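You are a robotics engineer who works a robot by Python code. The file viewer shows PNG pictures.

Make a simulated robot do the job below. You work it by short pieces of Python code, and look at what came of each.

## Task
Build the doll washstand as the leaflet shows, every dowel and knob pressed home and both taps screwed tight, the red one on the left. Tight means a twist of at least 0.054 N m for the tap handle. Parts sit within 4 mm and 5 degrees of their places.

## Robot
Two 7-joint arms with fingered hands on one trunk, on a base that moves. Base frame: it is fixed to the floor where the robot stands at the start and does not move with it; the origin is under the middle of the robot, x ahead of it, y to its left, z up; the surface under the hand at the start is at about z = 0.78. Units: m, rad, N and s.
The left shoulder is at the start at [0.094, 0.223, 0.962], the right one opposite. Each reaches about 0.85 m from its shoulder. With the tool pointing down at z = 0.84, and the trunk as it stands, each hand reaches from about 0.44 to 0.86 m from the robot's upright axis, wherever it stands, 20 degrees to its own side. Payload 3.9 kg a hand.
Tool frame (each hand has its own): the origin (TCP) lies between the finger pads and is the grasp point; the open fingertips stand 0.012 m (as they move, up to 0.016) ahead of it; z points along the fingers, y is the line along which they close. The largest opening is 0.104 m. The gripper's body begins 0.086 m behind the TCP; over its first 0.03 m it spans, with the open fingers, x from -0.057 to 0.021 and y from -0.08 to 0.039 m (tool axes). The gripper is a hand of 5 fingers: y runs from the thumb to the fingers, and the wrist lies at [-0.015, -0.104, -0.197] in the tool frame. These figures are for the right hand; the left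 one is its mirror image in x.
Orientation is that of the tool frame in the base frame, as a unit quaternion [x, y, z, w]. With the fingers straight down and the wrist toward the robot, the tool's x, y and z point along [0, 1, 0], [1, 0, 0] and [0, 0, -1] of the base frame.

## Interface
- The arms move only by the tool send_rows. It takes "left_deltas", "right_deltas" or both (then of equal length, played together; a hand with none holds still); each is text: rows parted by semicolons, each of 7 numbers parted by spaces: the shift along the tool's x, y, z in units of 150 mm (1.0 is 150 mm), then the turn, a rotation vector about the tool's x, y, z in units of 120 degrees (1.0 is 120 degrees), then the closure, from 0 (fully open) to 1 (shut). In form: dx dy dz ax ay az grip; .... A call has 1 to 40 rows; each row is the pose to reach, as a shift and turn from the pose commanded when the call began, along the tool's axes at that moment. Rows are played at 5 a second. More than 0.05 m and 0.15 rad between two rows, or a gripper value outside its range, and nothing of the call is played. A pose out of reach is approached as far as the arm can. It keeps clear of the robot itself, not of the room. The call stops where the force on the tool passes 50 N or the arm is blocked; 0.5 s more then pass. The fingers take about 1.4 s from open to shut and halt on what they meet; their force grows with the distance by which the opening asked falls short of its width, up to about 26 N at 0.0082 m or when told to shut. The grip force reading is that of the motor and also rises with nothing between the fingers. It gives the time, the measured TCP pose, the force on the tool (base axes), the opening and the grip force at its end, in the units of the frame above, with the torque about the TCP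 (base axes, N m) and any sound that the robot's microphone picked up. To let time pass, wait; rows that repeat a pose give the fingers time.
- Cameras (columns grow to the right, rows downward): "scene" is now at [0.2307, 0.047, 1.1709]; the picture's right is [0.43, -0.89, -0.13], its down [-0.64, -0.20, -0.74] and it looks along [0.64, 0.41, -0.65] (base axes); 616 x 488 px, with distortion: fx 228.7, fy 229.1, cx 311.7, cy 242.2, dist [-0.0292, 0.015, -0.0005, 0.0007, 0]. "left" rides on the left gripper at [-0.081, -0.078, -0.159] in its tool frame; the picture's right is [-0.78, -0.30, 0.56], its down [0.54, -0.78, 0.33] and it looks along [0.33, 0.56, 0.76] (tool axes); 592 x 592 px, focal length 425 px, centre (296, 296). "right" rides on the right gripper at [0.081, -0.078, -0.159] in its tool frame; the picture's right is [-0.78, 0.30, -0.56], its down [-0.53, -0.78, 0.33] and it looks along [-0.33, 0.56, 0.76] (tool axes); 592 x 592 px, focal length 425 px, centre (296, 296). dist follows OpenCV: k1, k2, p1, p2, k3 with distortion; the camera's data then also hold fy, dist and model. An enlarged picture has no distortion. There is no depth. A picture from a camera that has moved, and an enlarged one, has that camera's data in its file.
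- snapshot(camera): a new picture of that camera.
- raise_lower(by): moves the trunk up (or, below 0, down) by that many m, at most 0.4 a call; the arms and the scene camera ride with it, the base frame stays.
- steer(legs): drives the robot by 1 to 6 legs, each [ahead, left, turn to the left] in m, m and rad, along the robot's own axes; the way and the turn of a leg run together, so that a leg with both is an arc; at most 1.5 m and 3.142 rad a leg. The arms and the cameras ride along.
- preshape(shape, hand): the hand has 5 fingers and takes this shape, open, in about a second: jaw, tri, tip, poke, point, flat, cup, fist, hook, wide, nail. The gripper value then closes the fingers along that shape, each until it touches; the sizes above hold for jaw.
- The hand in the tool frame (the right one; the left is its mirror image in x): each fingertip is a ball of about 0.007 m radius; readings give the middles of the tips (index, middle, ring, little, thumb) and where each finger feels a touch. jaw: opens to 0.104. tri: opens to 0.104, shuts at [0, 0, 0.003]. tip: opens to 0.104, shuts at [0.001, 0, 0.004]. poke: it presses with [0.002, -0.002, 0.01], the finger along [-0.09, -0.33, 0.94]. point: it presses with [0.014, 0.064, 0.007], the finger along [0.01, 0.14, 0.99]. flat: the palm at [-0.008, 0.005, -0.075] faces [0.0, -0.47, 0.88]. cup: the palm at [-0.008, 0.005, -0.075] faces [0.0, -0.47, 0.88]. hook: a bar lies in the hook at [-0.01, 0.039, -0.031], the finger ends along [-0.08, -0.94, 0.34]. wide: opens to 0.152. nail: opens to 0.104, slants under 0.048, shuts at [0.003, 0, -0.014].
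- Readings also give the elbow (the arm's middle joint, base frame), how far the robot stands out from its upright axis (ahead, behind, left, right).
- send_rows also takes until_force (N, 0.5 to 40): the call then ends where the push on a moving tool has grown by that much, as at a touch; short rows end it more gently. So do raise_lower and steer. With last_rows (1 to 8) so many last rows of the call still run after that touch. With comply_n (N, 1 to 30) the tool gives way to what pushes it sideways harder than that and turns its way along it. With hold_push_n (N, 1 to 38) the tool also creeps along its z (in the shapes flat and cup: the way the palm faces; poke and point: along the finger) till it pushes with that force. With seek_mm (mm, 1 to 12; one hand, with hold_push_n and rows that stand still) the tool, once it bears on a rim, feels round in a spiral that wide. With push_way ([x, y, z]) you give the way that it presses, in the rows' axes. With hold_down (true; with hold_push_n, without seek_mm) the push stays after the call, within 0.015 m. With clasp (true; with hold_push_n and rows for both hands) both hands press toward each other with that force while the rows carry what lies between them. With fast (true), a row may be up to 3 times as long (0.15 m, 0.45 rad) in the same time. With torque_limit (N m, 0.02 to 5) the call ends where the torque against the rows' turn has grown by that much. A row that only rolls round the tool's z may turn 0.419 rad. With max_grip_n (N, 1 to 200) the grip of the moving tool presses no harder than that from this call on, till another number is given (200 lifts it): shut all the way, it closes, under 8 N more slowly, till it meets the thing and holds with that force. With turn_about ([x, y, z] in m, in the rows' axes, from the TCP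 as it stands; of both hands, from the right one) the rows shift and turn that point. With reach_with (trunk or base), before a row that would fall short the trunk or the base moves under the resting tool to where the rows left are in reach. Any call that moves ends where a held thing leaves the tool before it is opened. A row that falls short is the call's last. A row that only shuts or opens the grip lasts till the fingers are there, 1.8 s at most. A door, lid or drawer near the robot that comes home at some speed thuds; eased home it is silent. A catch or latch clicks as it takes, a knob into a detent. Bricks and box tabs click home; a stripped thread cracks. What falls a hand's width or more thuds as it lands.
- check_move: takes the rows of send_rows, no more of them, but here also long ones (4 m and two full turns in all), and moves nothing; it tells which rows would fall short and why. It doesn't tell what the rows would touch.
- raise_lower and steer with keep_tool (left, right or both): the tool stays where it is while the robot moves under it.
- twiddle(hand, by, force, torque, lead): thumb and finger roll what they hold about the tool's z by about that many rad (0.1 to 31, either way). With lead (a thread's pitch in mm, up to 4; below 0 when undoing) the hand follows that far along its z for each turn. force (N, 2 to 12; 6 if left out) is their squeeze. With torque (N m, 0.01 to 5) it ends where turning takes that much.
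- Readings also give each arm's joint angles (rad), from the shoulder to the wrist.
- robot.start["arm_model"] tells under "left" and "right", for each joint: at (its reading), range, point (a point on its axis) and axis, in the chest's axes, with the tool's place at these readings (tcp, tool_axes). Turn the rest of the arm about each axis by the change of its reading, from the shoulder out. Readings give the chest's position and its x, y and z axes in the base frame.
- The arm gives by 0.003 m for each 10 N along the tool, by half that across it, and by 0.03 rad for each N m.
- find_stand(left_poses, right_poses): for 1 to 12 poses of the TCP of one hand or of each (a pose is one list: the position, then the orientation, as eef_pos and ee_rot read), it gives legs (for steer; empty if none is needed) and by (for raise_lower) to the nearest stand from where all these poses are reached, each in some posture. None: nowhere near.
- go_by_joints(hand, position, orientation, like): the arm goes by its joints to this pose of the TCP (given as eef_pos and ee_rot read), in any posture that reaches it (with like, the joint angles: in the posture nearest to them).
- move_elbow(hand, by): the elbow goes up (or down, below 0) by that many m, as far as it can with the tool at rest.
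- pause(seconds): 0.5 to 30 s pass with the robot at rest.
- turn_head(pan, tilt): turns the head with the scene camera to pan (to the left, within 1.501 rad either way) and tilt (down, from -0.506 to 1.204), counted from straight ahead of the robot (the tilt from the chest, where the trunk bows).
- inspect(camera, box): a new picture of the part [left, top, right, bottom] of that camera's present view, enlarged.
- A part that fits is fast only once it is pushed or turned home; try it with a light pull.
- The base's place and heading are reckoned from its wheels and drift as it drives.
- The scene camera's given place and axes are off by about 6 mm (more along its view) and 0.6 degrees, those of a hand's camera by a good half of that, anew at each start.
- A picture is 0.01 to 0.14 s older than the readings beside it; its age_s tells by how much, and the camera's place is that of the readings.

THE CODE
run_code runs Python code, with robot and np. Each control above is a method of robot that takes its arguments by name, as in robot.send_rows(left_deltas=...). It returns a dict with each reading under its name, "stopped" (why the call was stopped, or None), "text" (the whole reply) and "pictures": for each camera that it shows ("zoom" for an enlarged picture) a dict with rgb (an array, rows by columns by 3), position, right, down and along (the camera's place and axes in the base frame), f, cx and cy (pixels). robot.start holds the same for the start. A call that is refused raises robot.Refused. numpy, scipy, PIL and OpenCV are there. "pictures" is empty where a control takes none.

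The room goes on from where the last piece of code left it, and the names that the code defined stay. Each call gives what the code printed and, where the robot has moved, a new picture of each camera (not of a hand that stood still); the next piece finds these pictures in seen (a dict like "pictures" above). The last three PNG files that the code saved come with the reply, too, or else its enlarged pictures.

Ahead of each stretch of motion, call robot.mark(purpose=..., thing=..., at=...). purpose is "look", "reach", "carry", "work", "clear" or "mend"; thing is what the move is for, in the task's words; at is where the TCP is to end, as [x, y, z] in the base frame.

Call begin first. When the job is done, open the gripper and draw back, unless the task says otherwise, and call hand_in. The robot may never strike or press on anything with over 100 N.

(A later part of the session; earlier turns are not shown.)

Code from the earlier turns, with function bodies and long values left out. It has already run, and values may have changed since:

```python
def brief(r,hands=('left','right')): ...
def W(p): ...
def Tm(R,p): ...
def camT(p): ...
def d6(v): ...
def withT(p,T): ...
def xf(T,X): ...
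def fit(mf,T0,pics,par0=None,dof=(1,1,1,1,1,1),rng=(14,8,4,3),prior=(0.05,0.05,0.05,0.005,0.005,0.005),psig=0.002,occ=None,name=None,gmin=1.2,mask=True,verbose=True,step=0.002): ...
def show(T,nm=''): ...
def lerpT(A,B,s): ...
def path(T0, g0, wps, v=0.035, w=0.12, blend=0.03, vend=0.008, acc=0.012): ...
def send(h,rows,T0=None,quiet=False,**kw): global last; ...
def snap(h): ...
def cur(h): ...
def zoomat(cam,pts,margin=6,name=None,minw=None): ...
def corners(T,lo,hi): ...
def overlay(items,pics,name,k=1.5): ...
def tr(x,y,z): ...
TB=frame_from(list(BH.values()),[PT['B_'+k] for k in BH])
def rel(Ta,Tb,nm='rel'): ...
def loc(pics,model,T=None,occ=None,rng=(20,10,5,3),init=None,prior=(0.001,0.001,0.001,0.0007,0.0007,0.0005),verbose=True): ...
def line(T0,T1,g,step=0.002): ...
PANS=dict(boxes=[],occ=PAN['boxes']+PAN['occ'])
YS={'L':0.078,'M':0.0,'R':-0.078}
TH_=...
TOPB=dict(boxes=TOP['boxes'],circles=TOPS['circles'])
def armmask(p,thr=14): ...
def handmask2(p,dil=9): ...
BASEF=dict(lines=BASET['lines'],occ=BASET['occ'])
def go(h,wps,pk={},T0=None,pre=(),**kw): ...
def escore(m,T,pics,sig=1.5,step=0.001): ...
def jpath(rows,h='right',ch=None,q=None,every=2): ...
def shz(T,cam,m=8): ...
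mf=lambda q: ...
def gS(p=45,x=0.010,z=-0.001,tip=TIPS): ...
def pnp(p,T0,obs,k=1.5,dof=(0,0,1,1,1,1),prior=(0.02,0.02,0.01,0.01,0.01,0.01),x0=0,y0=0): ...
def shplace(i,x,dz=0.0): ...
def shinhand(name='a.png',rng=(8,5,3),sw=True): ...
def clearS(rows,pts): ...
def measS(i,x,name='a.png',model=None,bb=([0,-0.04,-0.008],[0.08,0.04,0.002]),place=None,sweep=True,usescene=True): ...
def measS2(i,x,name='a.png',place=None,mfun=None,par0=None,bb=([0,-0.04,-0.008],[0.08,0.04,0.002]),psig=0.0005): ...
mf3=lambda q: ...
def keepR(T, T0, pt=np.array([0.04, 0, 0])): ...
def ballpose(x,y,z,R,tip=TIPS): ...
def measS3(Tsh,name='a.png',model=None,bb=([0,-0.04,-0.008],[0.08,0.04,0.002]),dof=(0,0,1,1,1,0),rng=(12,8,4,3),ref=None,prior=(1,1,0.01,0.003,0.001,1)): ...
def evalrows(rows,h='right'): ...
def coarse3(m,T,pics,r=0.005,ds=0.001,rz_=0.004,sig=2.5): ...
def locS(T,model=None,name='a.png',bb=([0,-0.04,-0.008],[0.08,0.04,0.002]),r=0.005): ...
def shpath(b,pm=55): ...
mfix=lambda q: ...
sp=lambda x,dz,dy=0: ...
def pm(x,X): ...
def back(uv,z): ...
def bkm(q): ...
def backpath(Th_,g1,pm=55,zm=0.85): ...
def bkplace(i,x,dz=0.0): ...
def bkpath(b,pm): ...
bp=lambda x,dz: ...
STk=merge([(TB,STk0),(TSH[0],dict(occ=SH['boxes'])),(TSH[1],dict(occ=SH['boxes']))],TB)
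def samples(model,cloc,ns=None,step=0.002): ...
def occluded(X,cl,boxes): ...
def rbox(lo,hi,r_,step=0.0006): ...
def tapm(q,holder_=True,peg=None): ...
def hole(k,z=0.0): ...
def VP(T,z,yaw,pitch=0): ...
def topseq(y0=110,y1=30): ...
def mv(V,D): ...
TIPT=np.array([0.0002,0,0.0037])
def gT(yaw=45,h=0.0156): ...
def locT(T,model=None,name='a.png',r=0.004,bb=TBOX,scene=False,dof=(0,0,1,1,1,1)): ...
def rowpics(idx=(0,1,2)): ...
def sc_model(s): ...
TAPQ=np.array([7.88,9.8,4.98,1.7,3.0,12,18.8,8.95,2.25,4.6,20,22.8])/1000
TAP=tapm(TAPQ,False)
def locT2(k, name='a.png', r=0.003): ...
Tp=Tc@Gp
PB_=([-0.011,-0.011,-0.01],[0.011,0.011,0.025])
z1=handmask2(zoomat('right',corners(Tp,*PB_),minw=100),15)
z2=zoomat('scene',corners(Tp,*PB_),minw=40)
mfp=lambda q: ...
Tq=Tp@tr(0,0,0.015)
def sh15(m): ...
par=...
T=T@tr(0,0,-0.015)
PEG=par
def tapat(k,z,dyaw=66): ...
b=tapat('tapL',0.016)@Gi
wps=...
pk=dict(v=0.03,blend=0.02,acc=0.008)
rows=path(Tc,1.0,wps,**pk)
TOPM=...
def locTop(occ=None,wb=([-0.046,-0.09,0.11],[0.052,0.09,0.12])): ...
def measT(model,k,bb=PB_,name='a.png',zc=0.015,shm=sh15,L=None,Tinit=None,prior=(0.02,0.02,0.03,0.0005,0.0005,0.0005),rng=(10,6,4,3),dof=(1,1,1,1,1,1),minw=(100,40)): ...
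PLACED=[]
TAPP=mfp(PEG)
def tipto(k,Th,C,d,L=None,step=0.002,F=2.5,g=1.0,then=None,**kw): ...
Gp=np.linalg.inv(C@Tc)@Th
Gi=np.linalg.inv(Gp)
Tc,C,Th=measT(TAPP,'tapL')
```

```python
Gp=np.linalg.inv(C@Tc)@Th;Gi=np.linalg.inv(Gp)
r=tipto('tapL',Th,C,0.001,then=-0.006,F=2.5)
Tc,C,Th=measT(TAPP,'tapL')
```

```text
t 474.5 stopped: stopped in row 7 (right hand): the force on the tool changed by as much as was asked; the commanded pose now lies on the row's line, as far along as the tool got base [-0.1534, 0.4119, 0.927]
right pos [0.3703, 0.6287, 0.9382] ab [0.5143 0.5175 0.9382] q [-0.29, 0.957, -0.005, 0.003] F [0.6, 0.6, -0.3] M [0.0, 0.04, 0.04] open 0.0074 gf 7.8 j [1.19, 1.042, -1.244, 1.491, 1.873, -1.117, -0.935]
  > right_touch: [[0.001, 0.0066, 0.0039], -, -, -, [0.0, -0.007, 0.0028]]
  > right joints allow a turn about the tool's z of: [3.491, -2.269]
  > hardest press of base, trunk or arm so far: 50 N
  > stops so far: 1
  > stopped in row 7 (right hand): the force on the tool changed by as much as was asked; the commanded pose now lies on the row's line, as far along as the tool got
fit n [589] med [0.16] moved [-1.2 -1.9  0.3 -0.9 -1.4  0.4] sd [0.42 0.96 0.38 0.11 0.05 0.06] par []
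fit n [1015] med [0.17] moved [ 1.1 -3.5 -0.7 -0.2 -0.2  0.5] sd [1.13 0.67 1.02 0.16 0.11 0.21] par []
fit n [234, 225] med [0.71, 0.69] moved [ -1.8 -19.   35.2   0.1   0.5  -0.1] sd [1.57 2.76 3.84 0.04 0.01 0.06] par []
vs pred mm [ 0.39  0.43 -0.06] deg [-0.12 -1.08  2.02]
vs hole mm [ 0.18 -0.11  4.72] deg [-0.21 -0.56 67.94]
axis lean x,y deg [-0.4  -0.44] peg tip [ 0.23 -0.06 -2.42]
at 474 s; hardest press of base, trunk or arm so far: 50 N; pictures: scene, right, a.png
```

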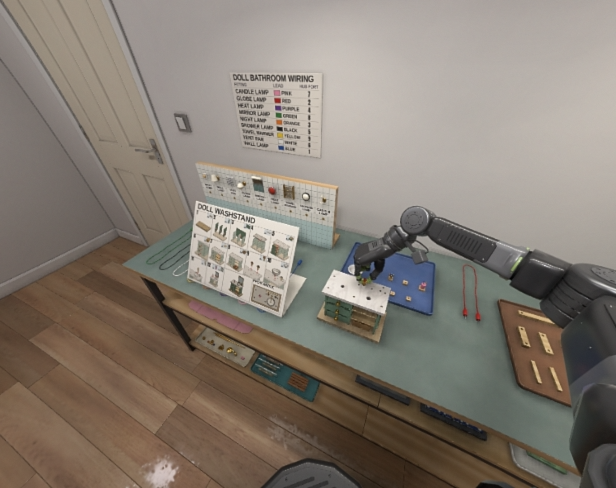

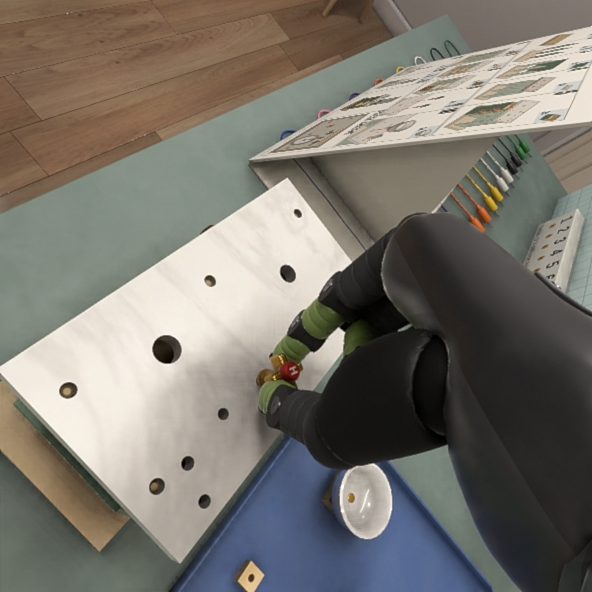

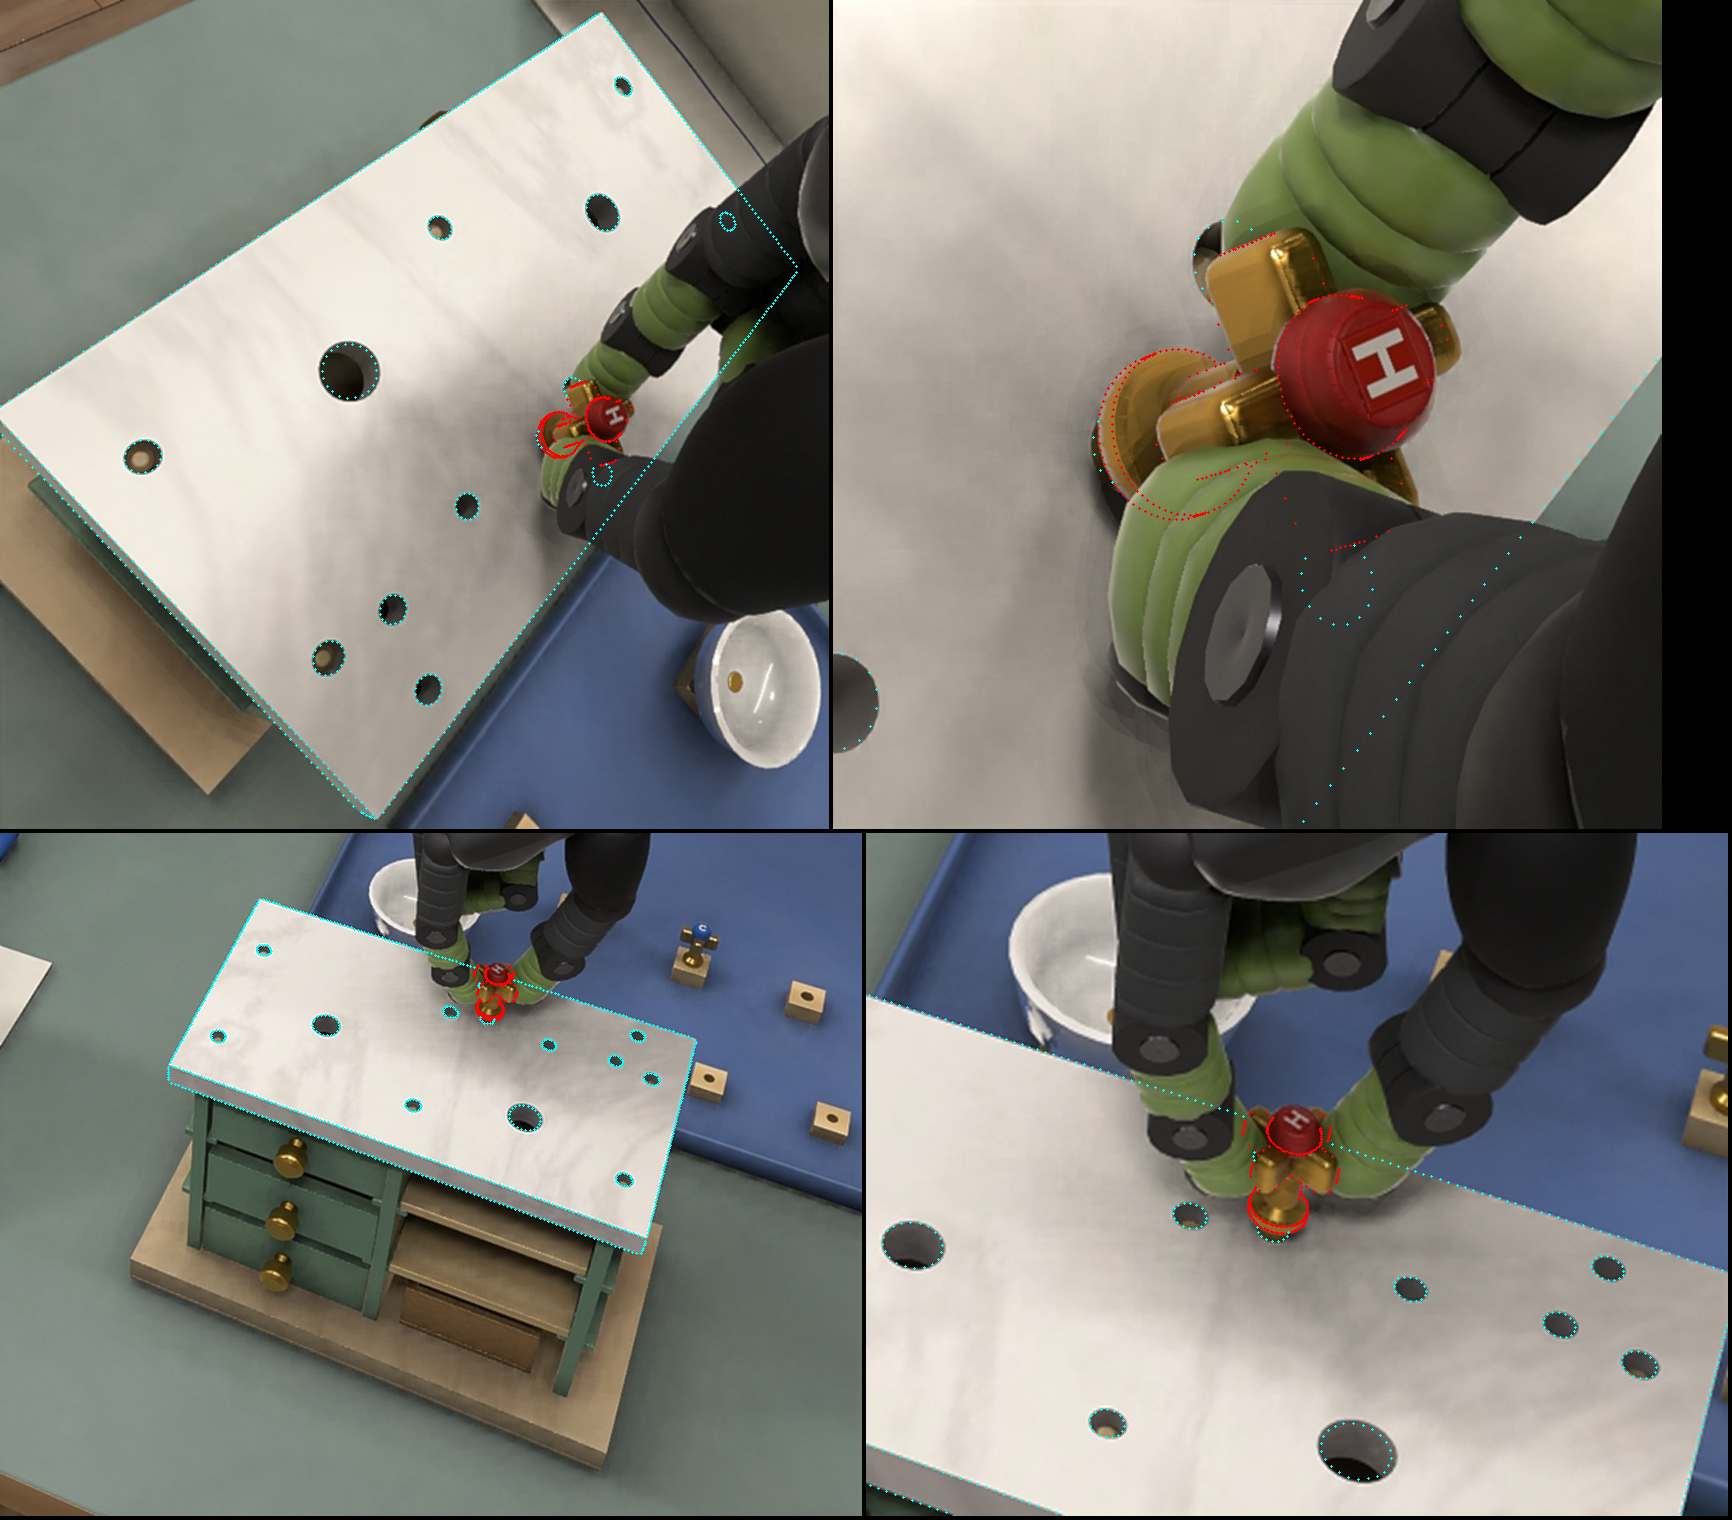

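```python
Th0=Th.copy()
robot.mark(purpose='work',thing='red tap',at=list(map(float,hole('tapL',0.019)[:3,3])))
last=robot.twiddle(hand='right',by=3.14,force=6,torque=0.065,lead=2.0);brief(last,['right']);print(last['right_fingertips'])
def tapstate(k,z0,yaw0=None,name='a.png',zr=0.004,model=None):
    model=model or TAP
    zw,C,zs,Cs=locTop(occ=[(hole(k,z0),model)]+PLACED)
    cb=corners(hole(k,z0),*PB_)
    z1=zoomat('right',xf(np.linalg.inv(C),cb),minw=100);z1=handmask2(withT(z1,C@camT(z1)),15)
    z2=zoomat('scene',xf(np.linalg.inv(Cs),cb),minw=40,margin=2);z2=handmask2(withT(z2,Cs@camT(z2)),5)
    ml=dict(lathes=model['lathes'],occ=model['occ'][:1])
    z_=max((escore(ml,hole(k,z),[z1,z2],2.0),z) for z in np.arange(max(z0-zr,-0.0004),z0+zr,0.0002))[1]
    y_=max((escore(dict(tubes=model['tubes'],occ=model['occ']),hole(k,z_)@d6([0,0,np.radians(y),0,0,0]),[z1,z2],2.0),y) for y in np.arange(0,90,3.))[1]
    T,_=fit(sh15(model),hole(k,z_)@d6([0,0,np.radians(y_),0,0,0])@tr(0,0,0.015),[z1,z2],rng=(6,4,3),step=0.0005,gmin=0.8,prior=(0.005,0.005,0.05,0.0002,0.0002,0.0005),occ=[(TB,TOPM)]+PLACED);T=T@tr(0,0,-0.015)
    rel(hole(k),T,'tap');print('pinch point over the top',(xf(np.linalg.inv(hole(k))@C@cur('right'),TIPT[None])*1000).round(2))
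    overlay([(T,model),(TB,TOPM)],[z1,z2],name,k=1.5);return C,T
C,Th=tapstate('tapL',0.004)
```

```text
t 485.3 stopped: None base [-0.1534, 0.4119, 0.927]
right pos [0.3696, 0.6303, 0.9381] ab [0.514  0.5193 0.9381] q [-0.293, 0.956, -0.004, 0.003] F [0.1, 0.3, -0.2] M [0.02, -0.05, 0.0] open 0.0134 gf 0.0 j [1.19, 1.037, -1.244, 1.487, 1.873, -1.119, -0.944]
  > right_touch: [-, -, -, -, [-0.001, -0.0097, 0.0031]]
  > hardest press of base, trunk or arm so far: 50 N
  > stops so far: 1
  > fingers rolled: 3.229
  > strokes: 5
[[0.0045, 0.015, 0.004], [-0.0079, -0.0025, -0.0516], [-0.0254, -0.0047, -0.0589], [-0.0356, -0.0081, -0.0651], [-0.0031, -0.0158, 0.003]]
fit n [579] med [0.16] moved [ 4.1 -6.6 -4.  -0.6 -0.4  1.1] sd [0.37 0.94 0.4  0.11 0.04 0.06] par []
fit n [1043] med [0.17] moved [ 4.8 -5.4 -1.6 -0.  -0.2  0.2] sd [1.04 0.64 0.96 0.15 0.11 0.21] par []
fit n [246, 252] med [0.6, 0.6] moved [  1.9  -0.8 -15.7  -0.   -0.3  -0. ] sd [1.34 2.16 3.15 0.03 0.01 0.06] par []
tap mm [ 0.21 -0.15  3.97] deg [ 0.11 -0.05 53.1 ]
pinch point over the top [[ 1.78  1.54 16.87]]
at 485 s; hardest press of base, trunk or arm so far: 50 N; pictures: scene, right, a.png
```

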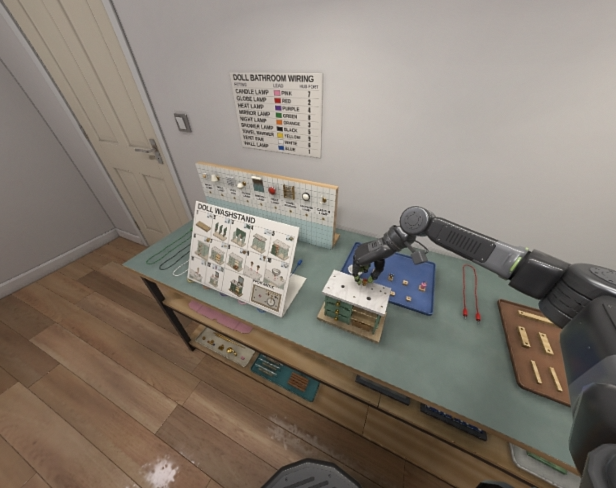

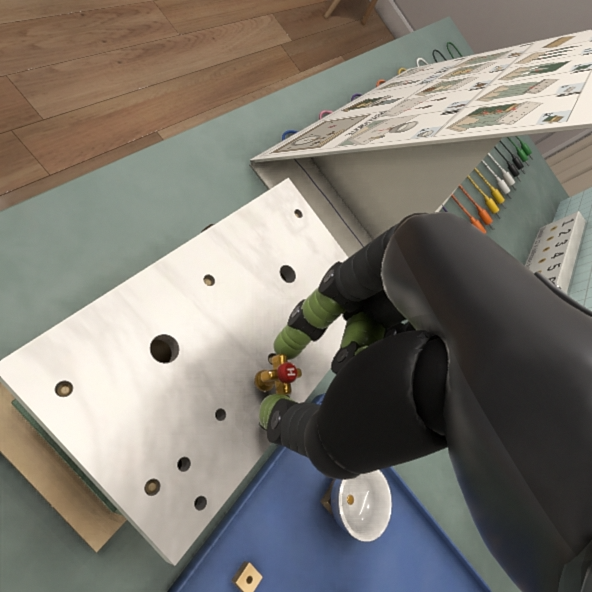

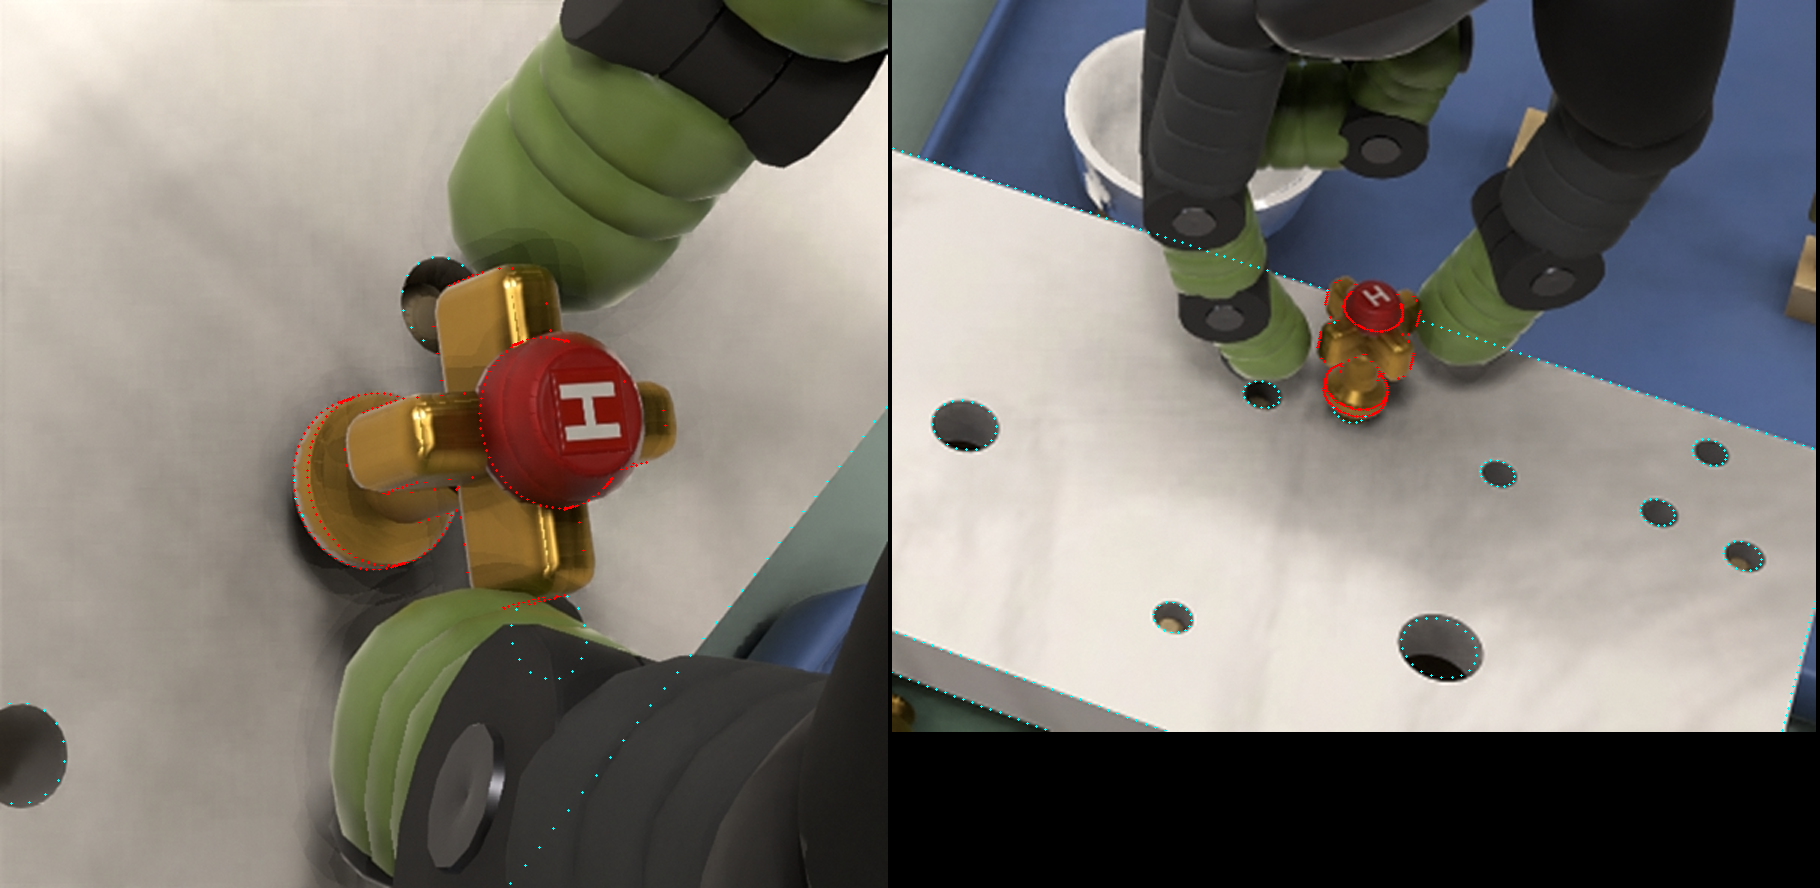

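```python
def locTop(occ=None,wb=([-0.046,-0.09,0.11],[0.052,0.09,0.12])):
    zw=handmask2(zoomat('right',corners(TB,*wb)),15);zs=handmask2(armmask(zoomat('scene',corners(TB,*wb),margin=3)),5);zs['mask']|=armmask(zs)['mask']
    (zw,),C=loc([zw],TOPM,rng=(14,8,4,3),occ=occ,prior=(0.002,0.002,0.003,0.002,0.002,0.001));(zs,),Cs=loc([zs],TOPM,rng=(10,5,3),occ=occ,prior=(0.002,0.002,0.003,0.002,0.002,0.0005))
    return zw,C,zs,Cs
C,Th=tapstate('tapL',0.004,name='b.png')
last=robot.twiddle(hand='right',by=6.28,force=6,torque=0.065,lead=1.5);brief(last,['right']);print(last['right_fingertips'])
C,Th=tapstate('tapL',0.003)
```

```text
fit n [512] med [0.1] moved [ 1.1  0.4 -3.9 -1.3 -0.8  1.2] sd [0.86 1.72 0.4  0.2  0.11 0.06] par []
fit n [315] med [0.07] moved [ 0.9 -2.3 -3.4 -1.  -0.9  0.6] sd [1.5  1.29 1.28 0.28 0.16 0.21] par []
fit n [243, 251] med [0.56, 0.51] moved [ -1.9  -4.4 -17.4  -0.   -0.2  -0. ] sd [1.28 2.16 3.22 0.03 0.01 0.05] par []
tap mm [ 0.16 -0.08  3.97] deg [-0.11 -0.25 53.  ]
pinch point over the top [[ 1.62  1.51 16.95]]
t 511.6 stopped: None base [-0.1535, 0.4118, 0.927]
right pos [0.3705, 0.632, 0.9356] ab [0.5153 0.5207 0.9356] q [-0.293, 0.956, -0.005, 0.004] F [0.0, 0.2, 0.1] M [0.0, 0.02, -0.01] open 0.0119 gf 0.1 j [1.187, 1.037, -1.244, 1.487, 1.873, -1.115, -0.944]
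  > left_mean force: [0.1, 0.03, 0.04]
  > right_mean force: [1.18, -0.35, -0.36]
  > hardest press of base, trunk or arm so far: 50 N
  > stops so far: 1
  > fingers rolled: 6.283
  > strokes: 12
[[0.0068, 0.0128, 0.0035], [-0.0071, -0.0023, -0.0466], [-0.0248, -0.0058, -0.0538], [-0.0366, -0.0081, -0.0609], [-0.0072, -0.0174, 0.0025]]
fit n [320] med [0.2] moved [-43.    0.7   1.8  -1.3  -6.3   2.6] sd [1.33 2.4  0.53 0.27 0.18 0.13] par []
fit n [279] med [0.2] moved [ -8.  -46.7 -13.   20.1   0.5 -17.7] sd [3.34 2.07 2.93 0.71 0.35 0.6 ] par []
fit n [137, 189] med [0.35, 0.63] moved [-3.7  9.2 43.5  0.2  0.5 -0.3] sd [3.13 3.99 7.62 0.05 0.03 0.08] par []
tap mm [-0.09  0.45 -0.54] deg [-0.2   0.53 23.49]
pinch point over the top [[ 1.13  0.41 13.82]]
at 512 s; hardest press of base, trunk or arm so far: 50 N; pictures: scene, b.png, a.png
```

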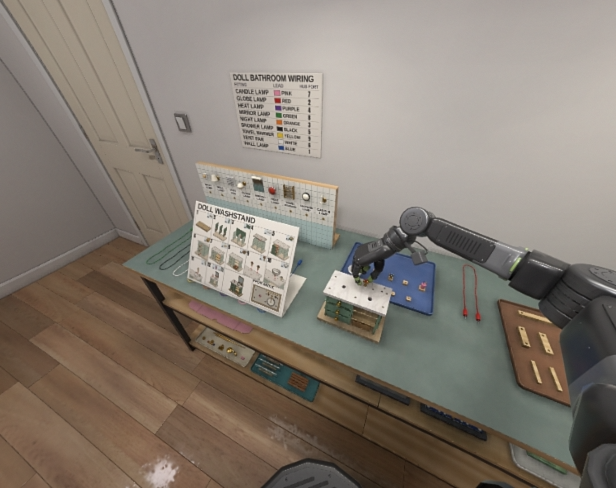

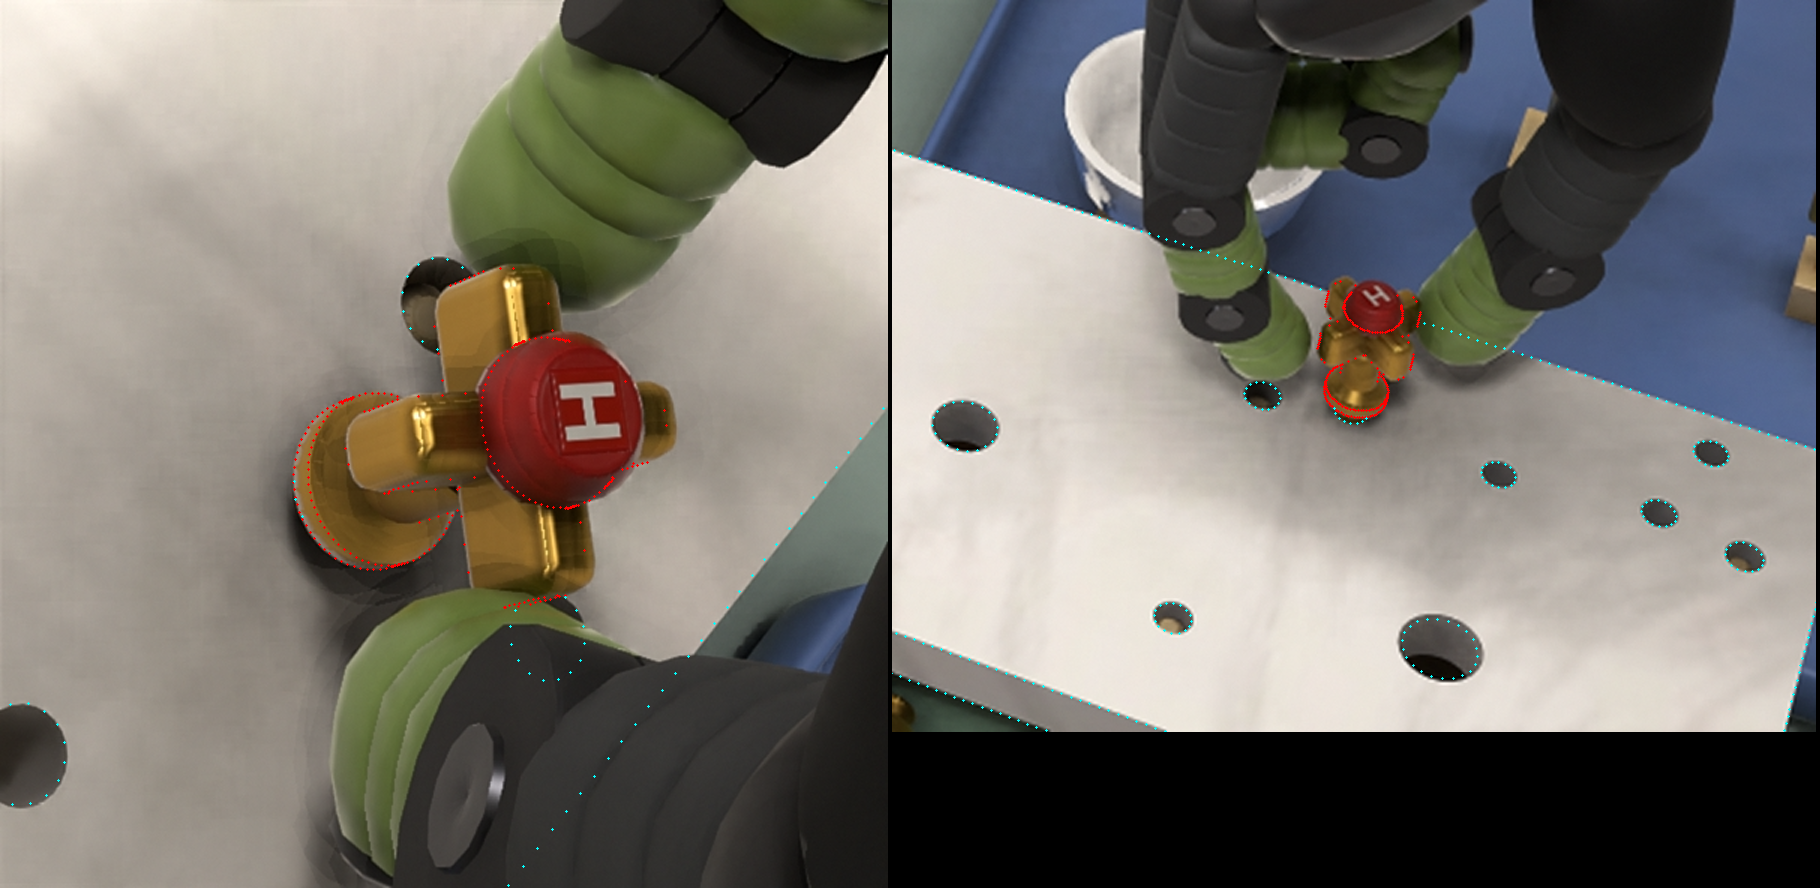

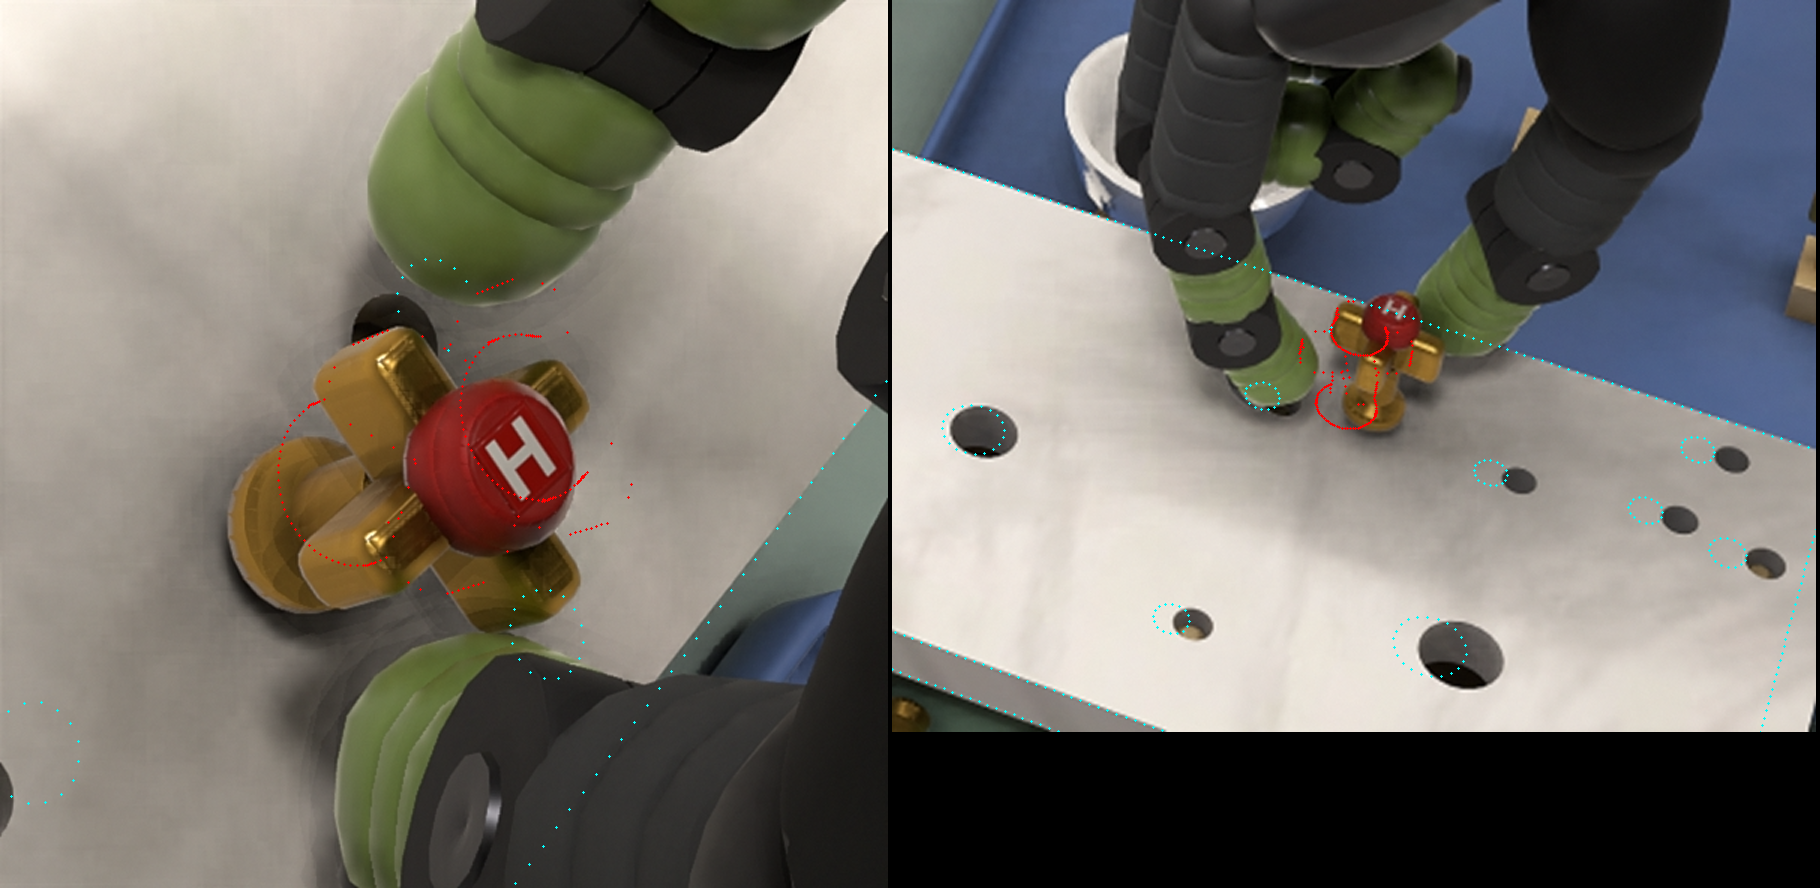

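```python
zs=armmask(zoomat('scene',corners(TB,[-0.056,-0.1,-0.014],[0.056,0.1,0.125])))
print(BASEF.keys(),PANS.keys(),YS)
Tb_,_=fit(BASEF,TB,[zs],dof=(0,0,1,1,1,0),rng=(14,8,4,3),step=0.001,occ=[(TB,dict(occ=STk['boxes'][1:]+STk['occ']))],prior=(1,1,0.02,0.005,0.005,1));rel(TB,Tb_,'base')
Tt0=coarse3(TOPM,TB,[zs],r=0.007,ds=0.0005,rz_=0);Tt_,_=fit(TOPM,Tt0,[zs],dof=(0,0,1,1,1,0),rng=(6,4,3),step=0.001,prior=(1,1,0.02,0.005,0.005,1));rel(TB,Tt_,'top')
overlay([(TB,STk)],[zs],'a.png',k=2.6)
```

```text
dict_keys(['lines', 'occ']) dict_keys(['boxes', 'occ']) {'L': 0.078, 'M': 0.0, 'R': -0.078}
fit n [177] med [0.07] moved [ 0.   0.  -4.  -0.2  0.   0. ] sd [0.   0.   0.96 0.05 5.   0.  ] par []
base mm [-0.18  0.    0.  ] deg [ 0.    0.   -0.23]
coarse [-1.5 -5.   0. ]
fit n [699] med [0.22] moved [ 0.   0.  -5.3  0.7  1.1  0. ] sd [0.   0.   0.71 0.04 0.05 0.  ] par []
top mm [-0.77 -3.9   0.  ] deg [ 0.    0.   -0.31]
at 512 s; hardest press of base, trunk or arm so far: 50 N; pictures: a.png
```

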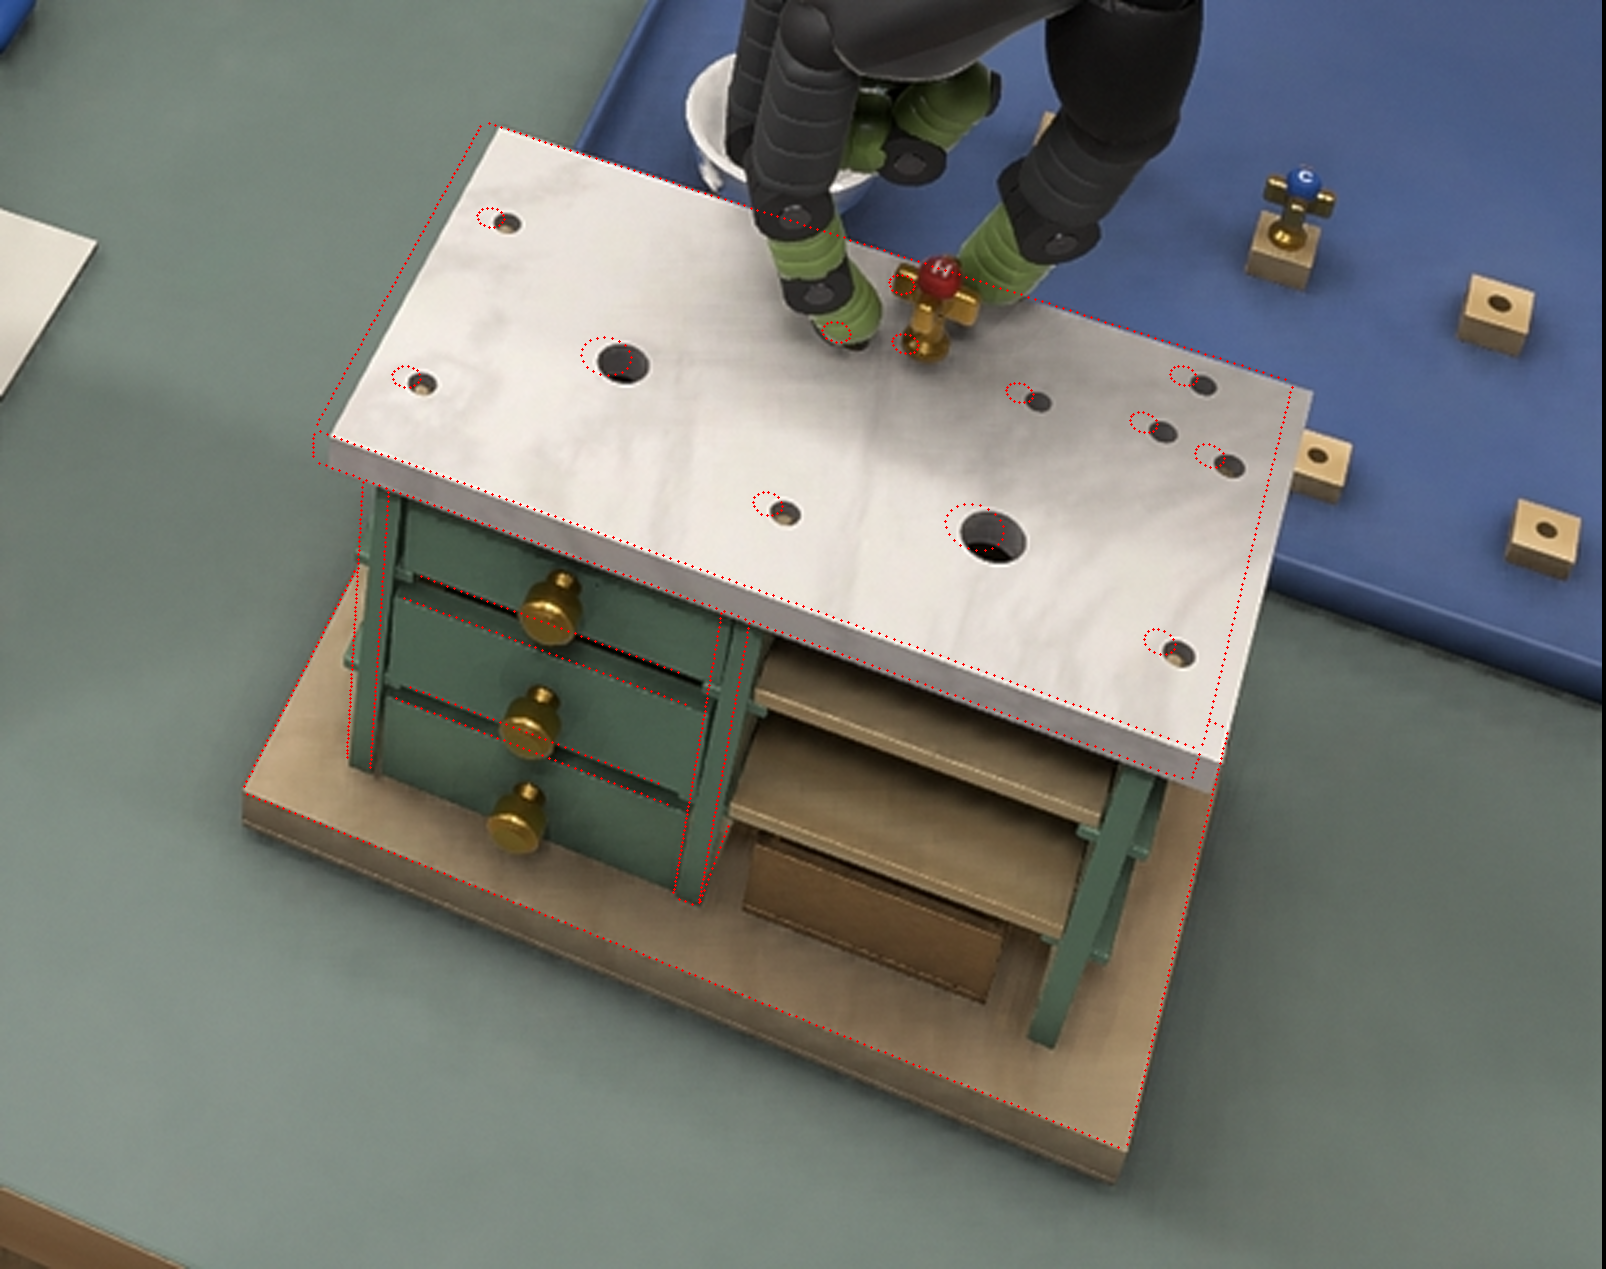

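```python
TP_=Tt_.copy()
def hole(k,z=0.0): return TP_@tr(TH_[k][0],TH_[k][1],0.12+z)
BASEB=dict(lines=[((-0.056,-0.1,0),(-0.056,0.1,0)),((-0.056,-0.1,0),(0.03,-0.1,0)),((-0.056,0.1,0),(0.0,0.1,0))])
def rack(verbose=True):
    global TP_
    zs=armmask(zoomat('scene',corners(TB,[-0.056,-0.1,-0.014],[0.056,0.1,0.125])));oc=[(TP_,TOPM)]+PLACED
    Tb_,_=fit(BASEB,TB,[zs],dof=(0,0,1,1,1,0),rng=(10,6,3),step=0.001,occ=oc+[(TB,dict(occ=[([-0.04,-0.085,0],[0.047,0.085,0.11])]))],prior=(1,1,0.02,0.005,0.005,1),verbose=False)
    import io,contextlib
    with contextlib.redirect_stdout(io.StringIO()): T0_=coarse3(TOPM,TB,[zs],r=0.006,ds=0.0005,rz_=0)
    Tt,_=fit(TOPM,T0_,[zs],dof=(0,0,1,1,1,0),rng=(6,4,3),step=0.001,prior=(1,1,0.02,0.005,0.005,1),occ=PLACED,verbose=False)
    if verbose: rel(TB,Tb_,'base');rel(Tb_,Tt,'top on base')
    TP_=Tt;return Tb_,Tt
def locTop(occ=None,wb=([-0.046,-0.09,0.11],[0.052,0.09,0.12])):
    rack()
    zw=handmask2(zoomat('right',corners(TP_,*wb)),15);zs=handmask2(zoomat('scene',corners(TP_,*wb),margin=3),5);zs['mask']|=armmask(zs)['mask']
    import io,contextlib
    with contextlib.redirect_stdout(io.StringIO()): Ti=coarse3(TOPM,TP_,[zw],r=0.004,ds=0.0005,rz_=0)
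    (zw,),C=loc([zw],TOPM,T=TP_,init=Ti,rng=(10,6,4,3),occ=occ,prior=(0.002,0.002,0.003,0.002,0.002,0.001));(zs,),Cs=loc([zs],TOPM,T=TP_,rng=(8,5,3),occ=occ,prior=(0.002,0.002,0.003,0.002,0.002,0.0005))
    return zw,C,zs,Cs
def tapstate(k,z0,name='a.png',zr=0.004,model=None):
    model=model or TAP
    zw,C,zs,Cs=locTop(occ=[(hole(k,z0),model)]+PLACED)
    cb=corners(hole(k,z0),*PB_)
    z1=zoomat('right',xf(np.linalg.inv(C),cb),minw=100);z1=handmask2(withT(z1,C@camT(z1)),15)
    z2=zoomat('scene',xf(np.linalg.inv(Cs),cb),minw=40,margin=2);z2=handmask2(withT(z2,Cs@camT(z2)),5)
    ml=dict(lathes=model['lathes'],occ=model['occ'][:1])
    z_=max((escore(ml,hole(k,z),[z1,z2],2.0),z) for z in np.arange(max(z0-zr,-0.0004),z0+zr,0.0002))[1]
    y_=max((escore(dict(tubes=model['tubes'],occ=model['occ']),hole(k,z_)@d6([0,0,np.radians(y),0,0,0]),[z1,z2],2.0),y) for y in np.arange(0,90,3.))[1]
    T,_=fit(sh15(model),hole(k,z_)@d6([0,0,np.radians(y_),0,0,0])@tr(0,0,0.015),[z1,z2],rng=(6,4,3),step=0.0005,gmin=0.8,prior=(0.005,0.005,0.05,0.0002,0.0002,0.0005),occ=[(TP_,TOPM)]+PLACED);T=T@tr(0,0,-0.015)
    rel(hole(k),T,'tap');print('pinch point over the hole',(xf(np.linalg.inv(hole(k))@C@cur('right'),TIPT[None])*1000).round(2))
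    overlay([(T,model),(TP_,TOPM)],[z1,z2],name,k=1.5);return C,T
C,Th=tapstate('tapL',0.003)
```

```text
base mm [-0.17  0.    0.  ] deg [ 0.    0.   -0.23]
top on base mm [-0.58 -3.91  0.  ] deg [ 0.    0.   -0.07]
fit n [510] med [0.08] moved [ 0.2 -0.4  0.1 -0.1 -0.4  1.4] sd [0.84 1.73 0.4  0.2  0.11 0.06] par []
fit n [332] med [0.06] moved [ 0.6 -3.2  0.6 -0.4 -0.2  0.9] sd [1.26 1.27 1.06 0.27 0.14 0.2 ] par []
fit n [229, 272] med [0.62, 0.49] moved [-5.7 -8.7 -1.1 -0.1 -0.1 -0. ] sd [1.7  2.2  3.76 0.03 0.02 0.05] par []
tap mm [0.22 0.02 2.35] deg [-0.33 -0.5  83.94]
pinch point over the hole [[ 1.39  4.46 15.44]]
at 512 s; hardest press of base, trunk or arm so far: 50 N; pictures: a.png
```

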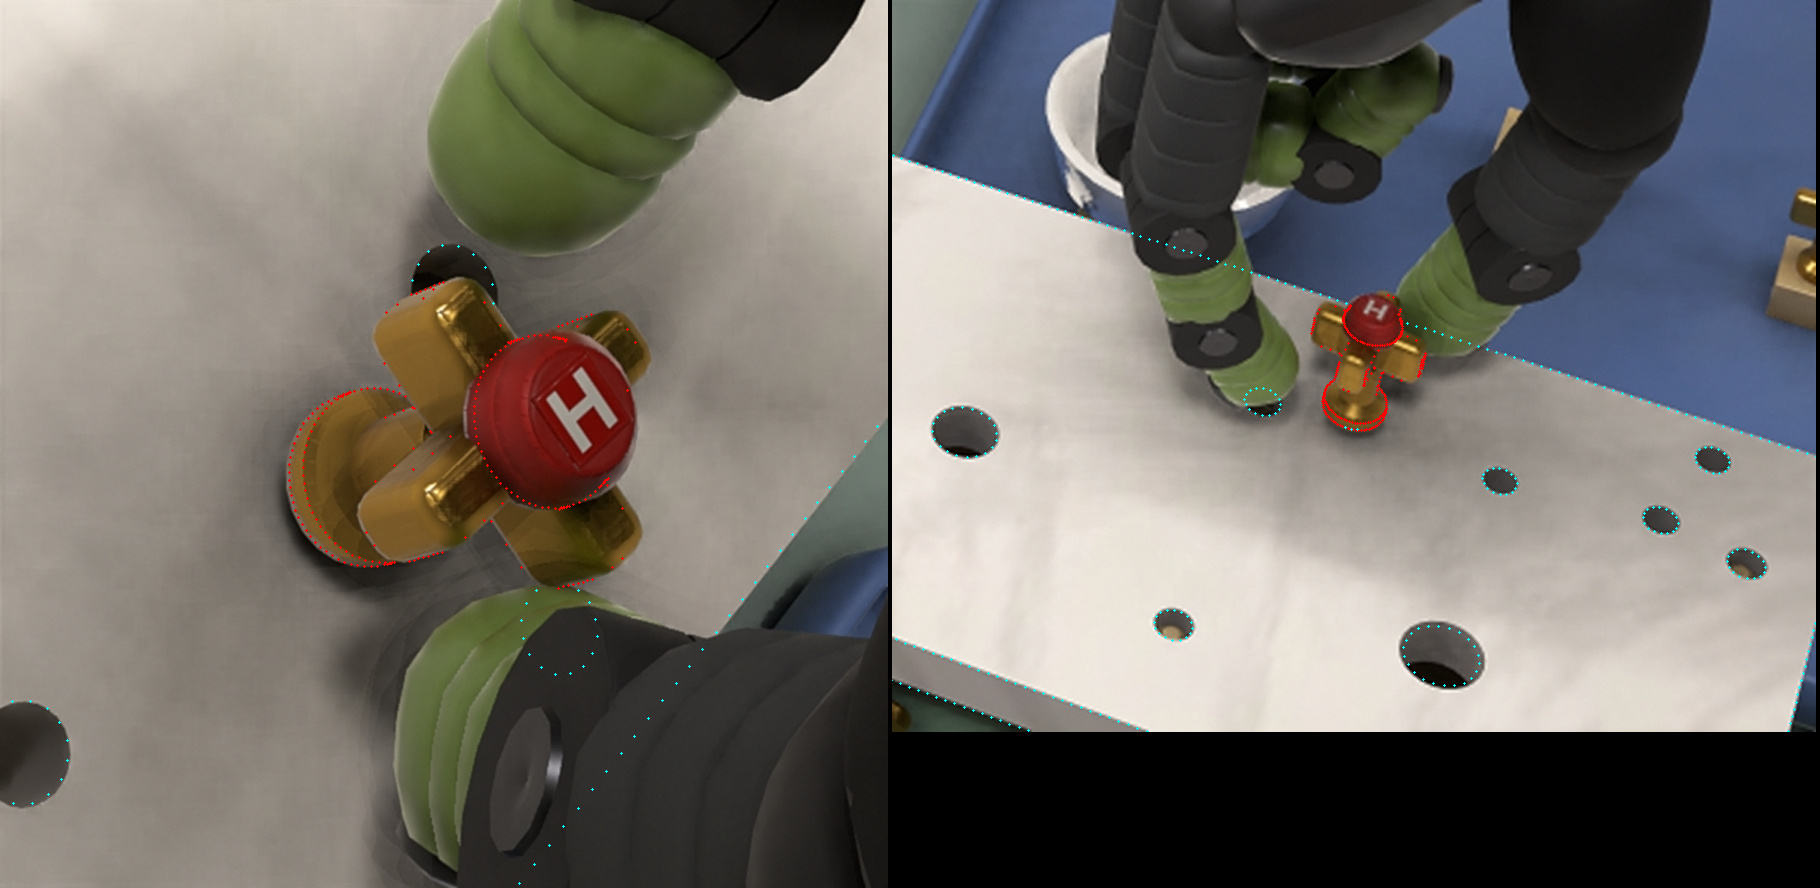

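```python
Tb_,Tt=rack()
C,Th=tapstate('tapL',0.00235)
from PIL import Image
Image.fromarray(snap('scene')['rgb']).save('b.png');Image.fromarray(snap('right')['rgb']).save('c.png')
```

```text
base mm [-0.18  0.    0.  ] deg [ 0.    0.   -0.23]
top on base mm [-0.56 -3.93  0.  ] deg [ 0.    0.   -0.04]
base mm [-0.18  0.    0.  ] deg [ 0.    0.   -0.23]
top on base mm [-0.58 -3.9   0.  ] deg [ 0.    0.   -0.08]
fit n [508] med [0.09] moved [ 0.2 -0.3  0.2 -0.1 -0.4  1.4] sd [0.83 1.67 0.4  0.19 0.11 0.06] par []
fit n [332] med [0.07] moved [ 0.6 -3.3  0.6 -0.3 -0.2  0.9] sd [1.32 1.23 1.12 0.27 0.14 0.21] par []
fit n [228, 271] med [0.62, 0.47] moved [-6.5 -9.2 -0.5 -0.1 -0.1 -0. ] sd [1.7  2.13 3.49 0.03 0.02 0.05] par []
tap mm [0.22 0.04 2.36] deg [-0.37 -0.53 83.97]
pinch point over the hole [[ 1.39  4.46 15.44]]
at 512 s; hardest press of base, trunk or arm so far: 50 N; pictures: a.png, b.png, c.png
```

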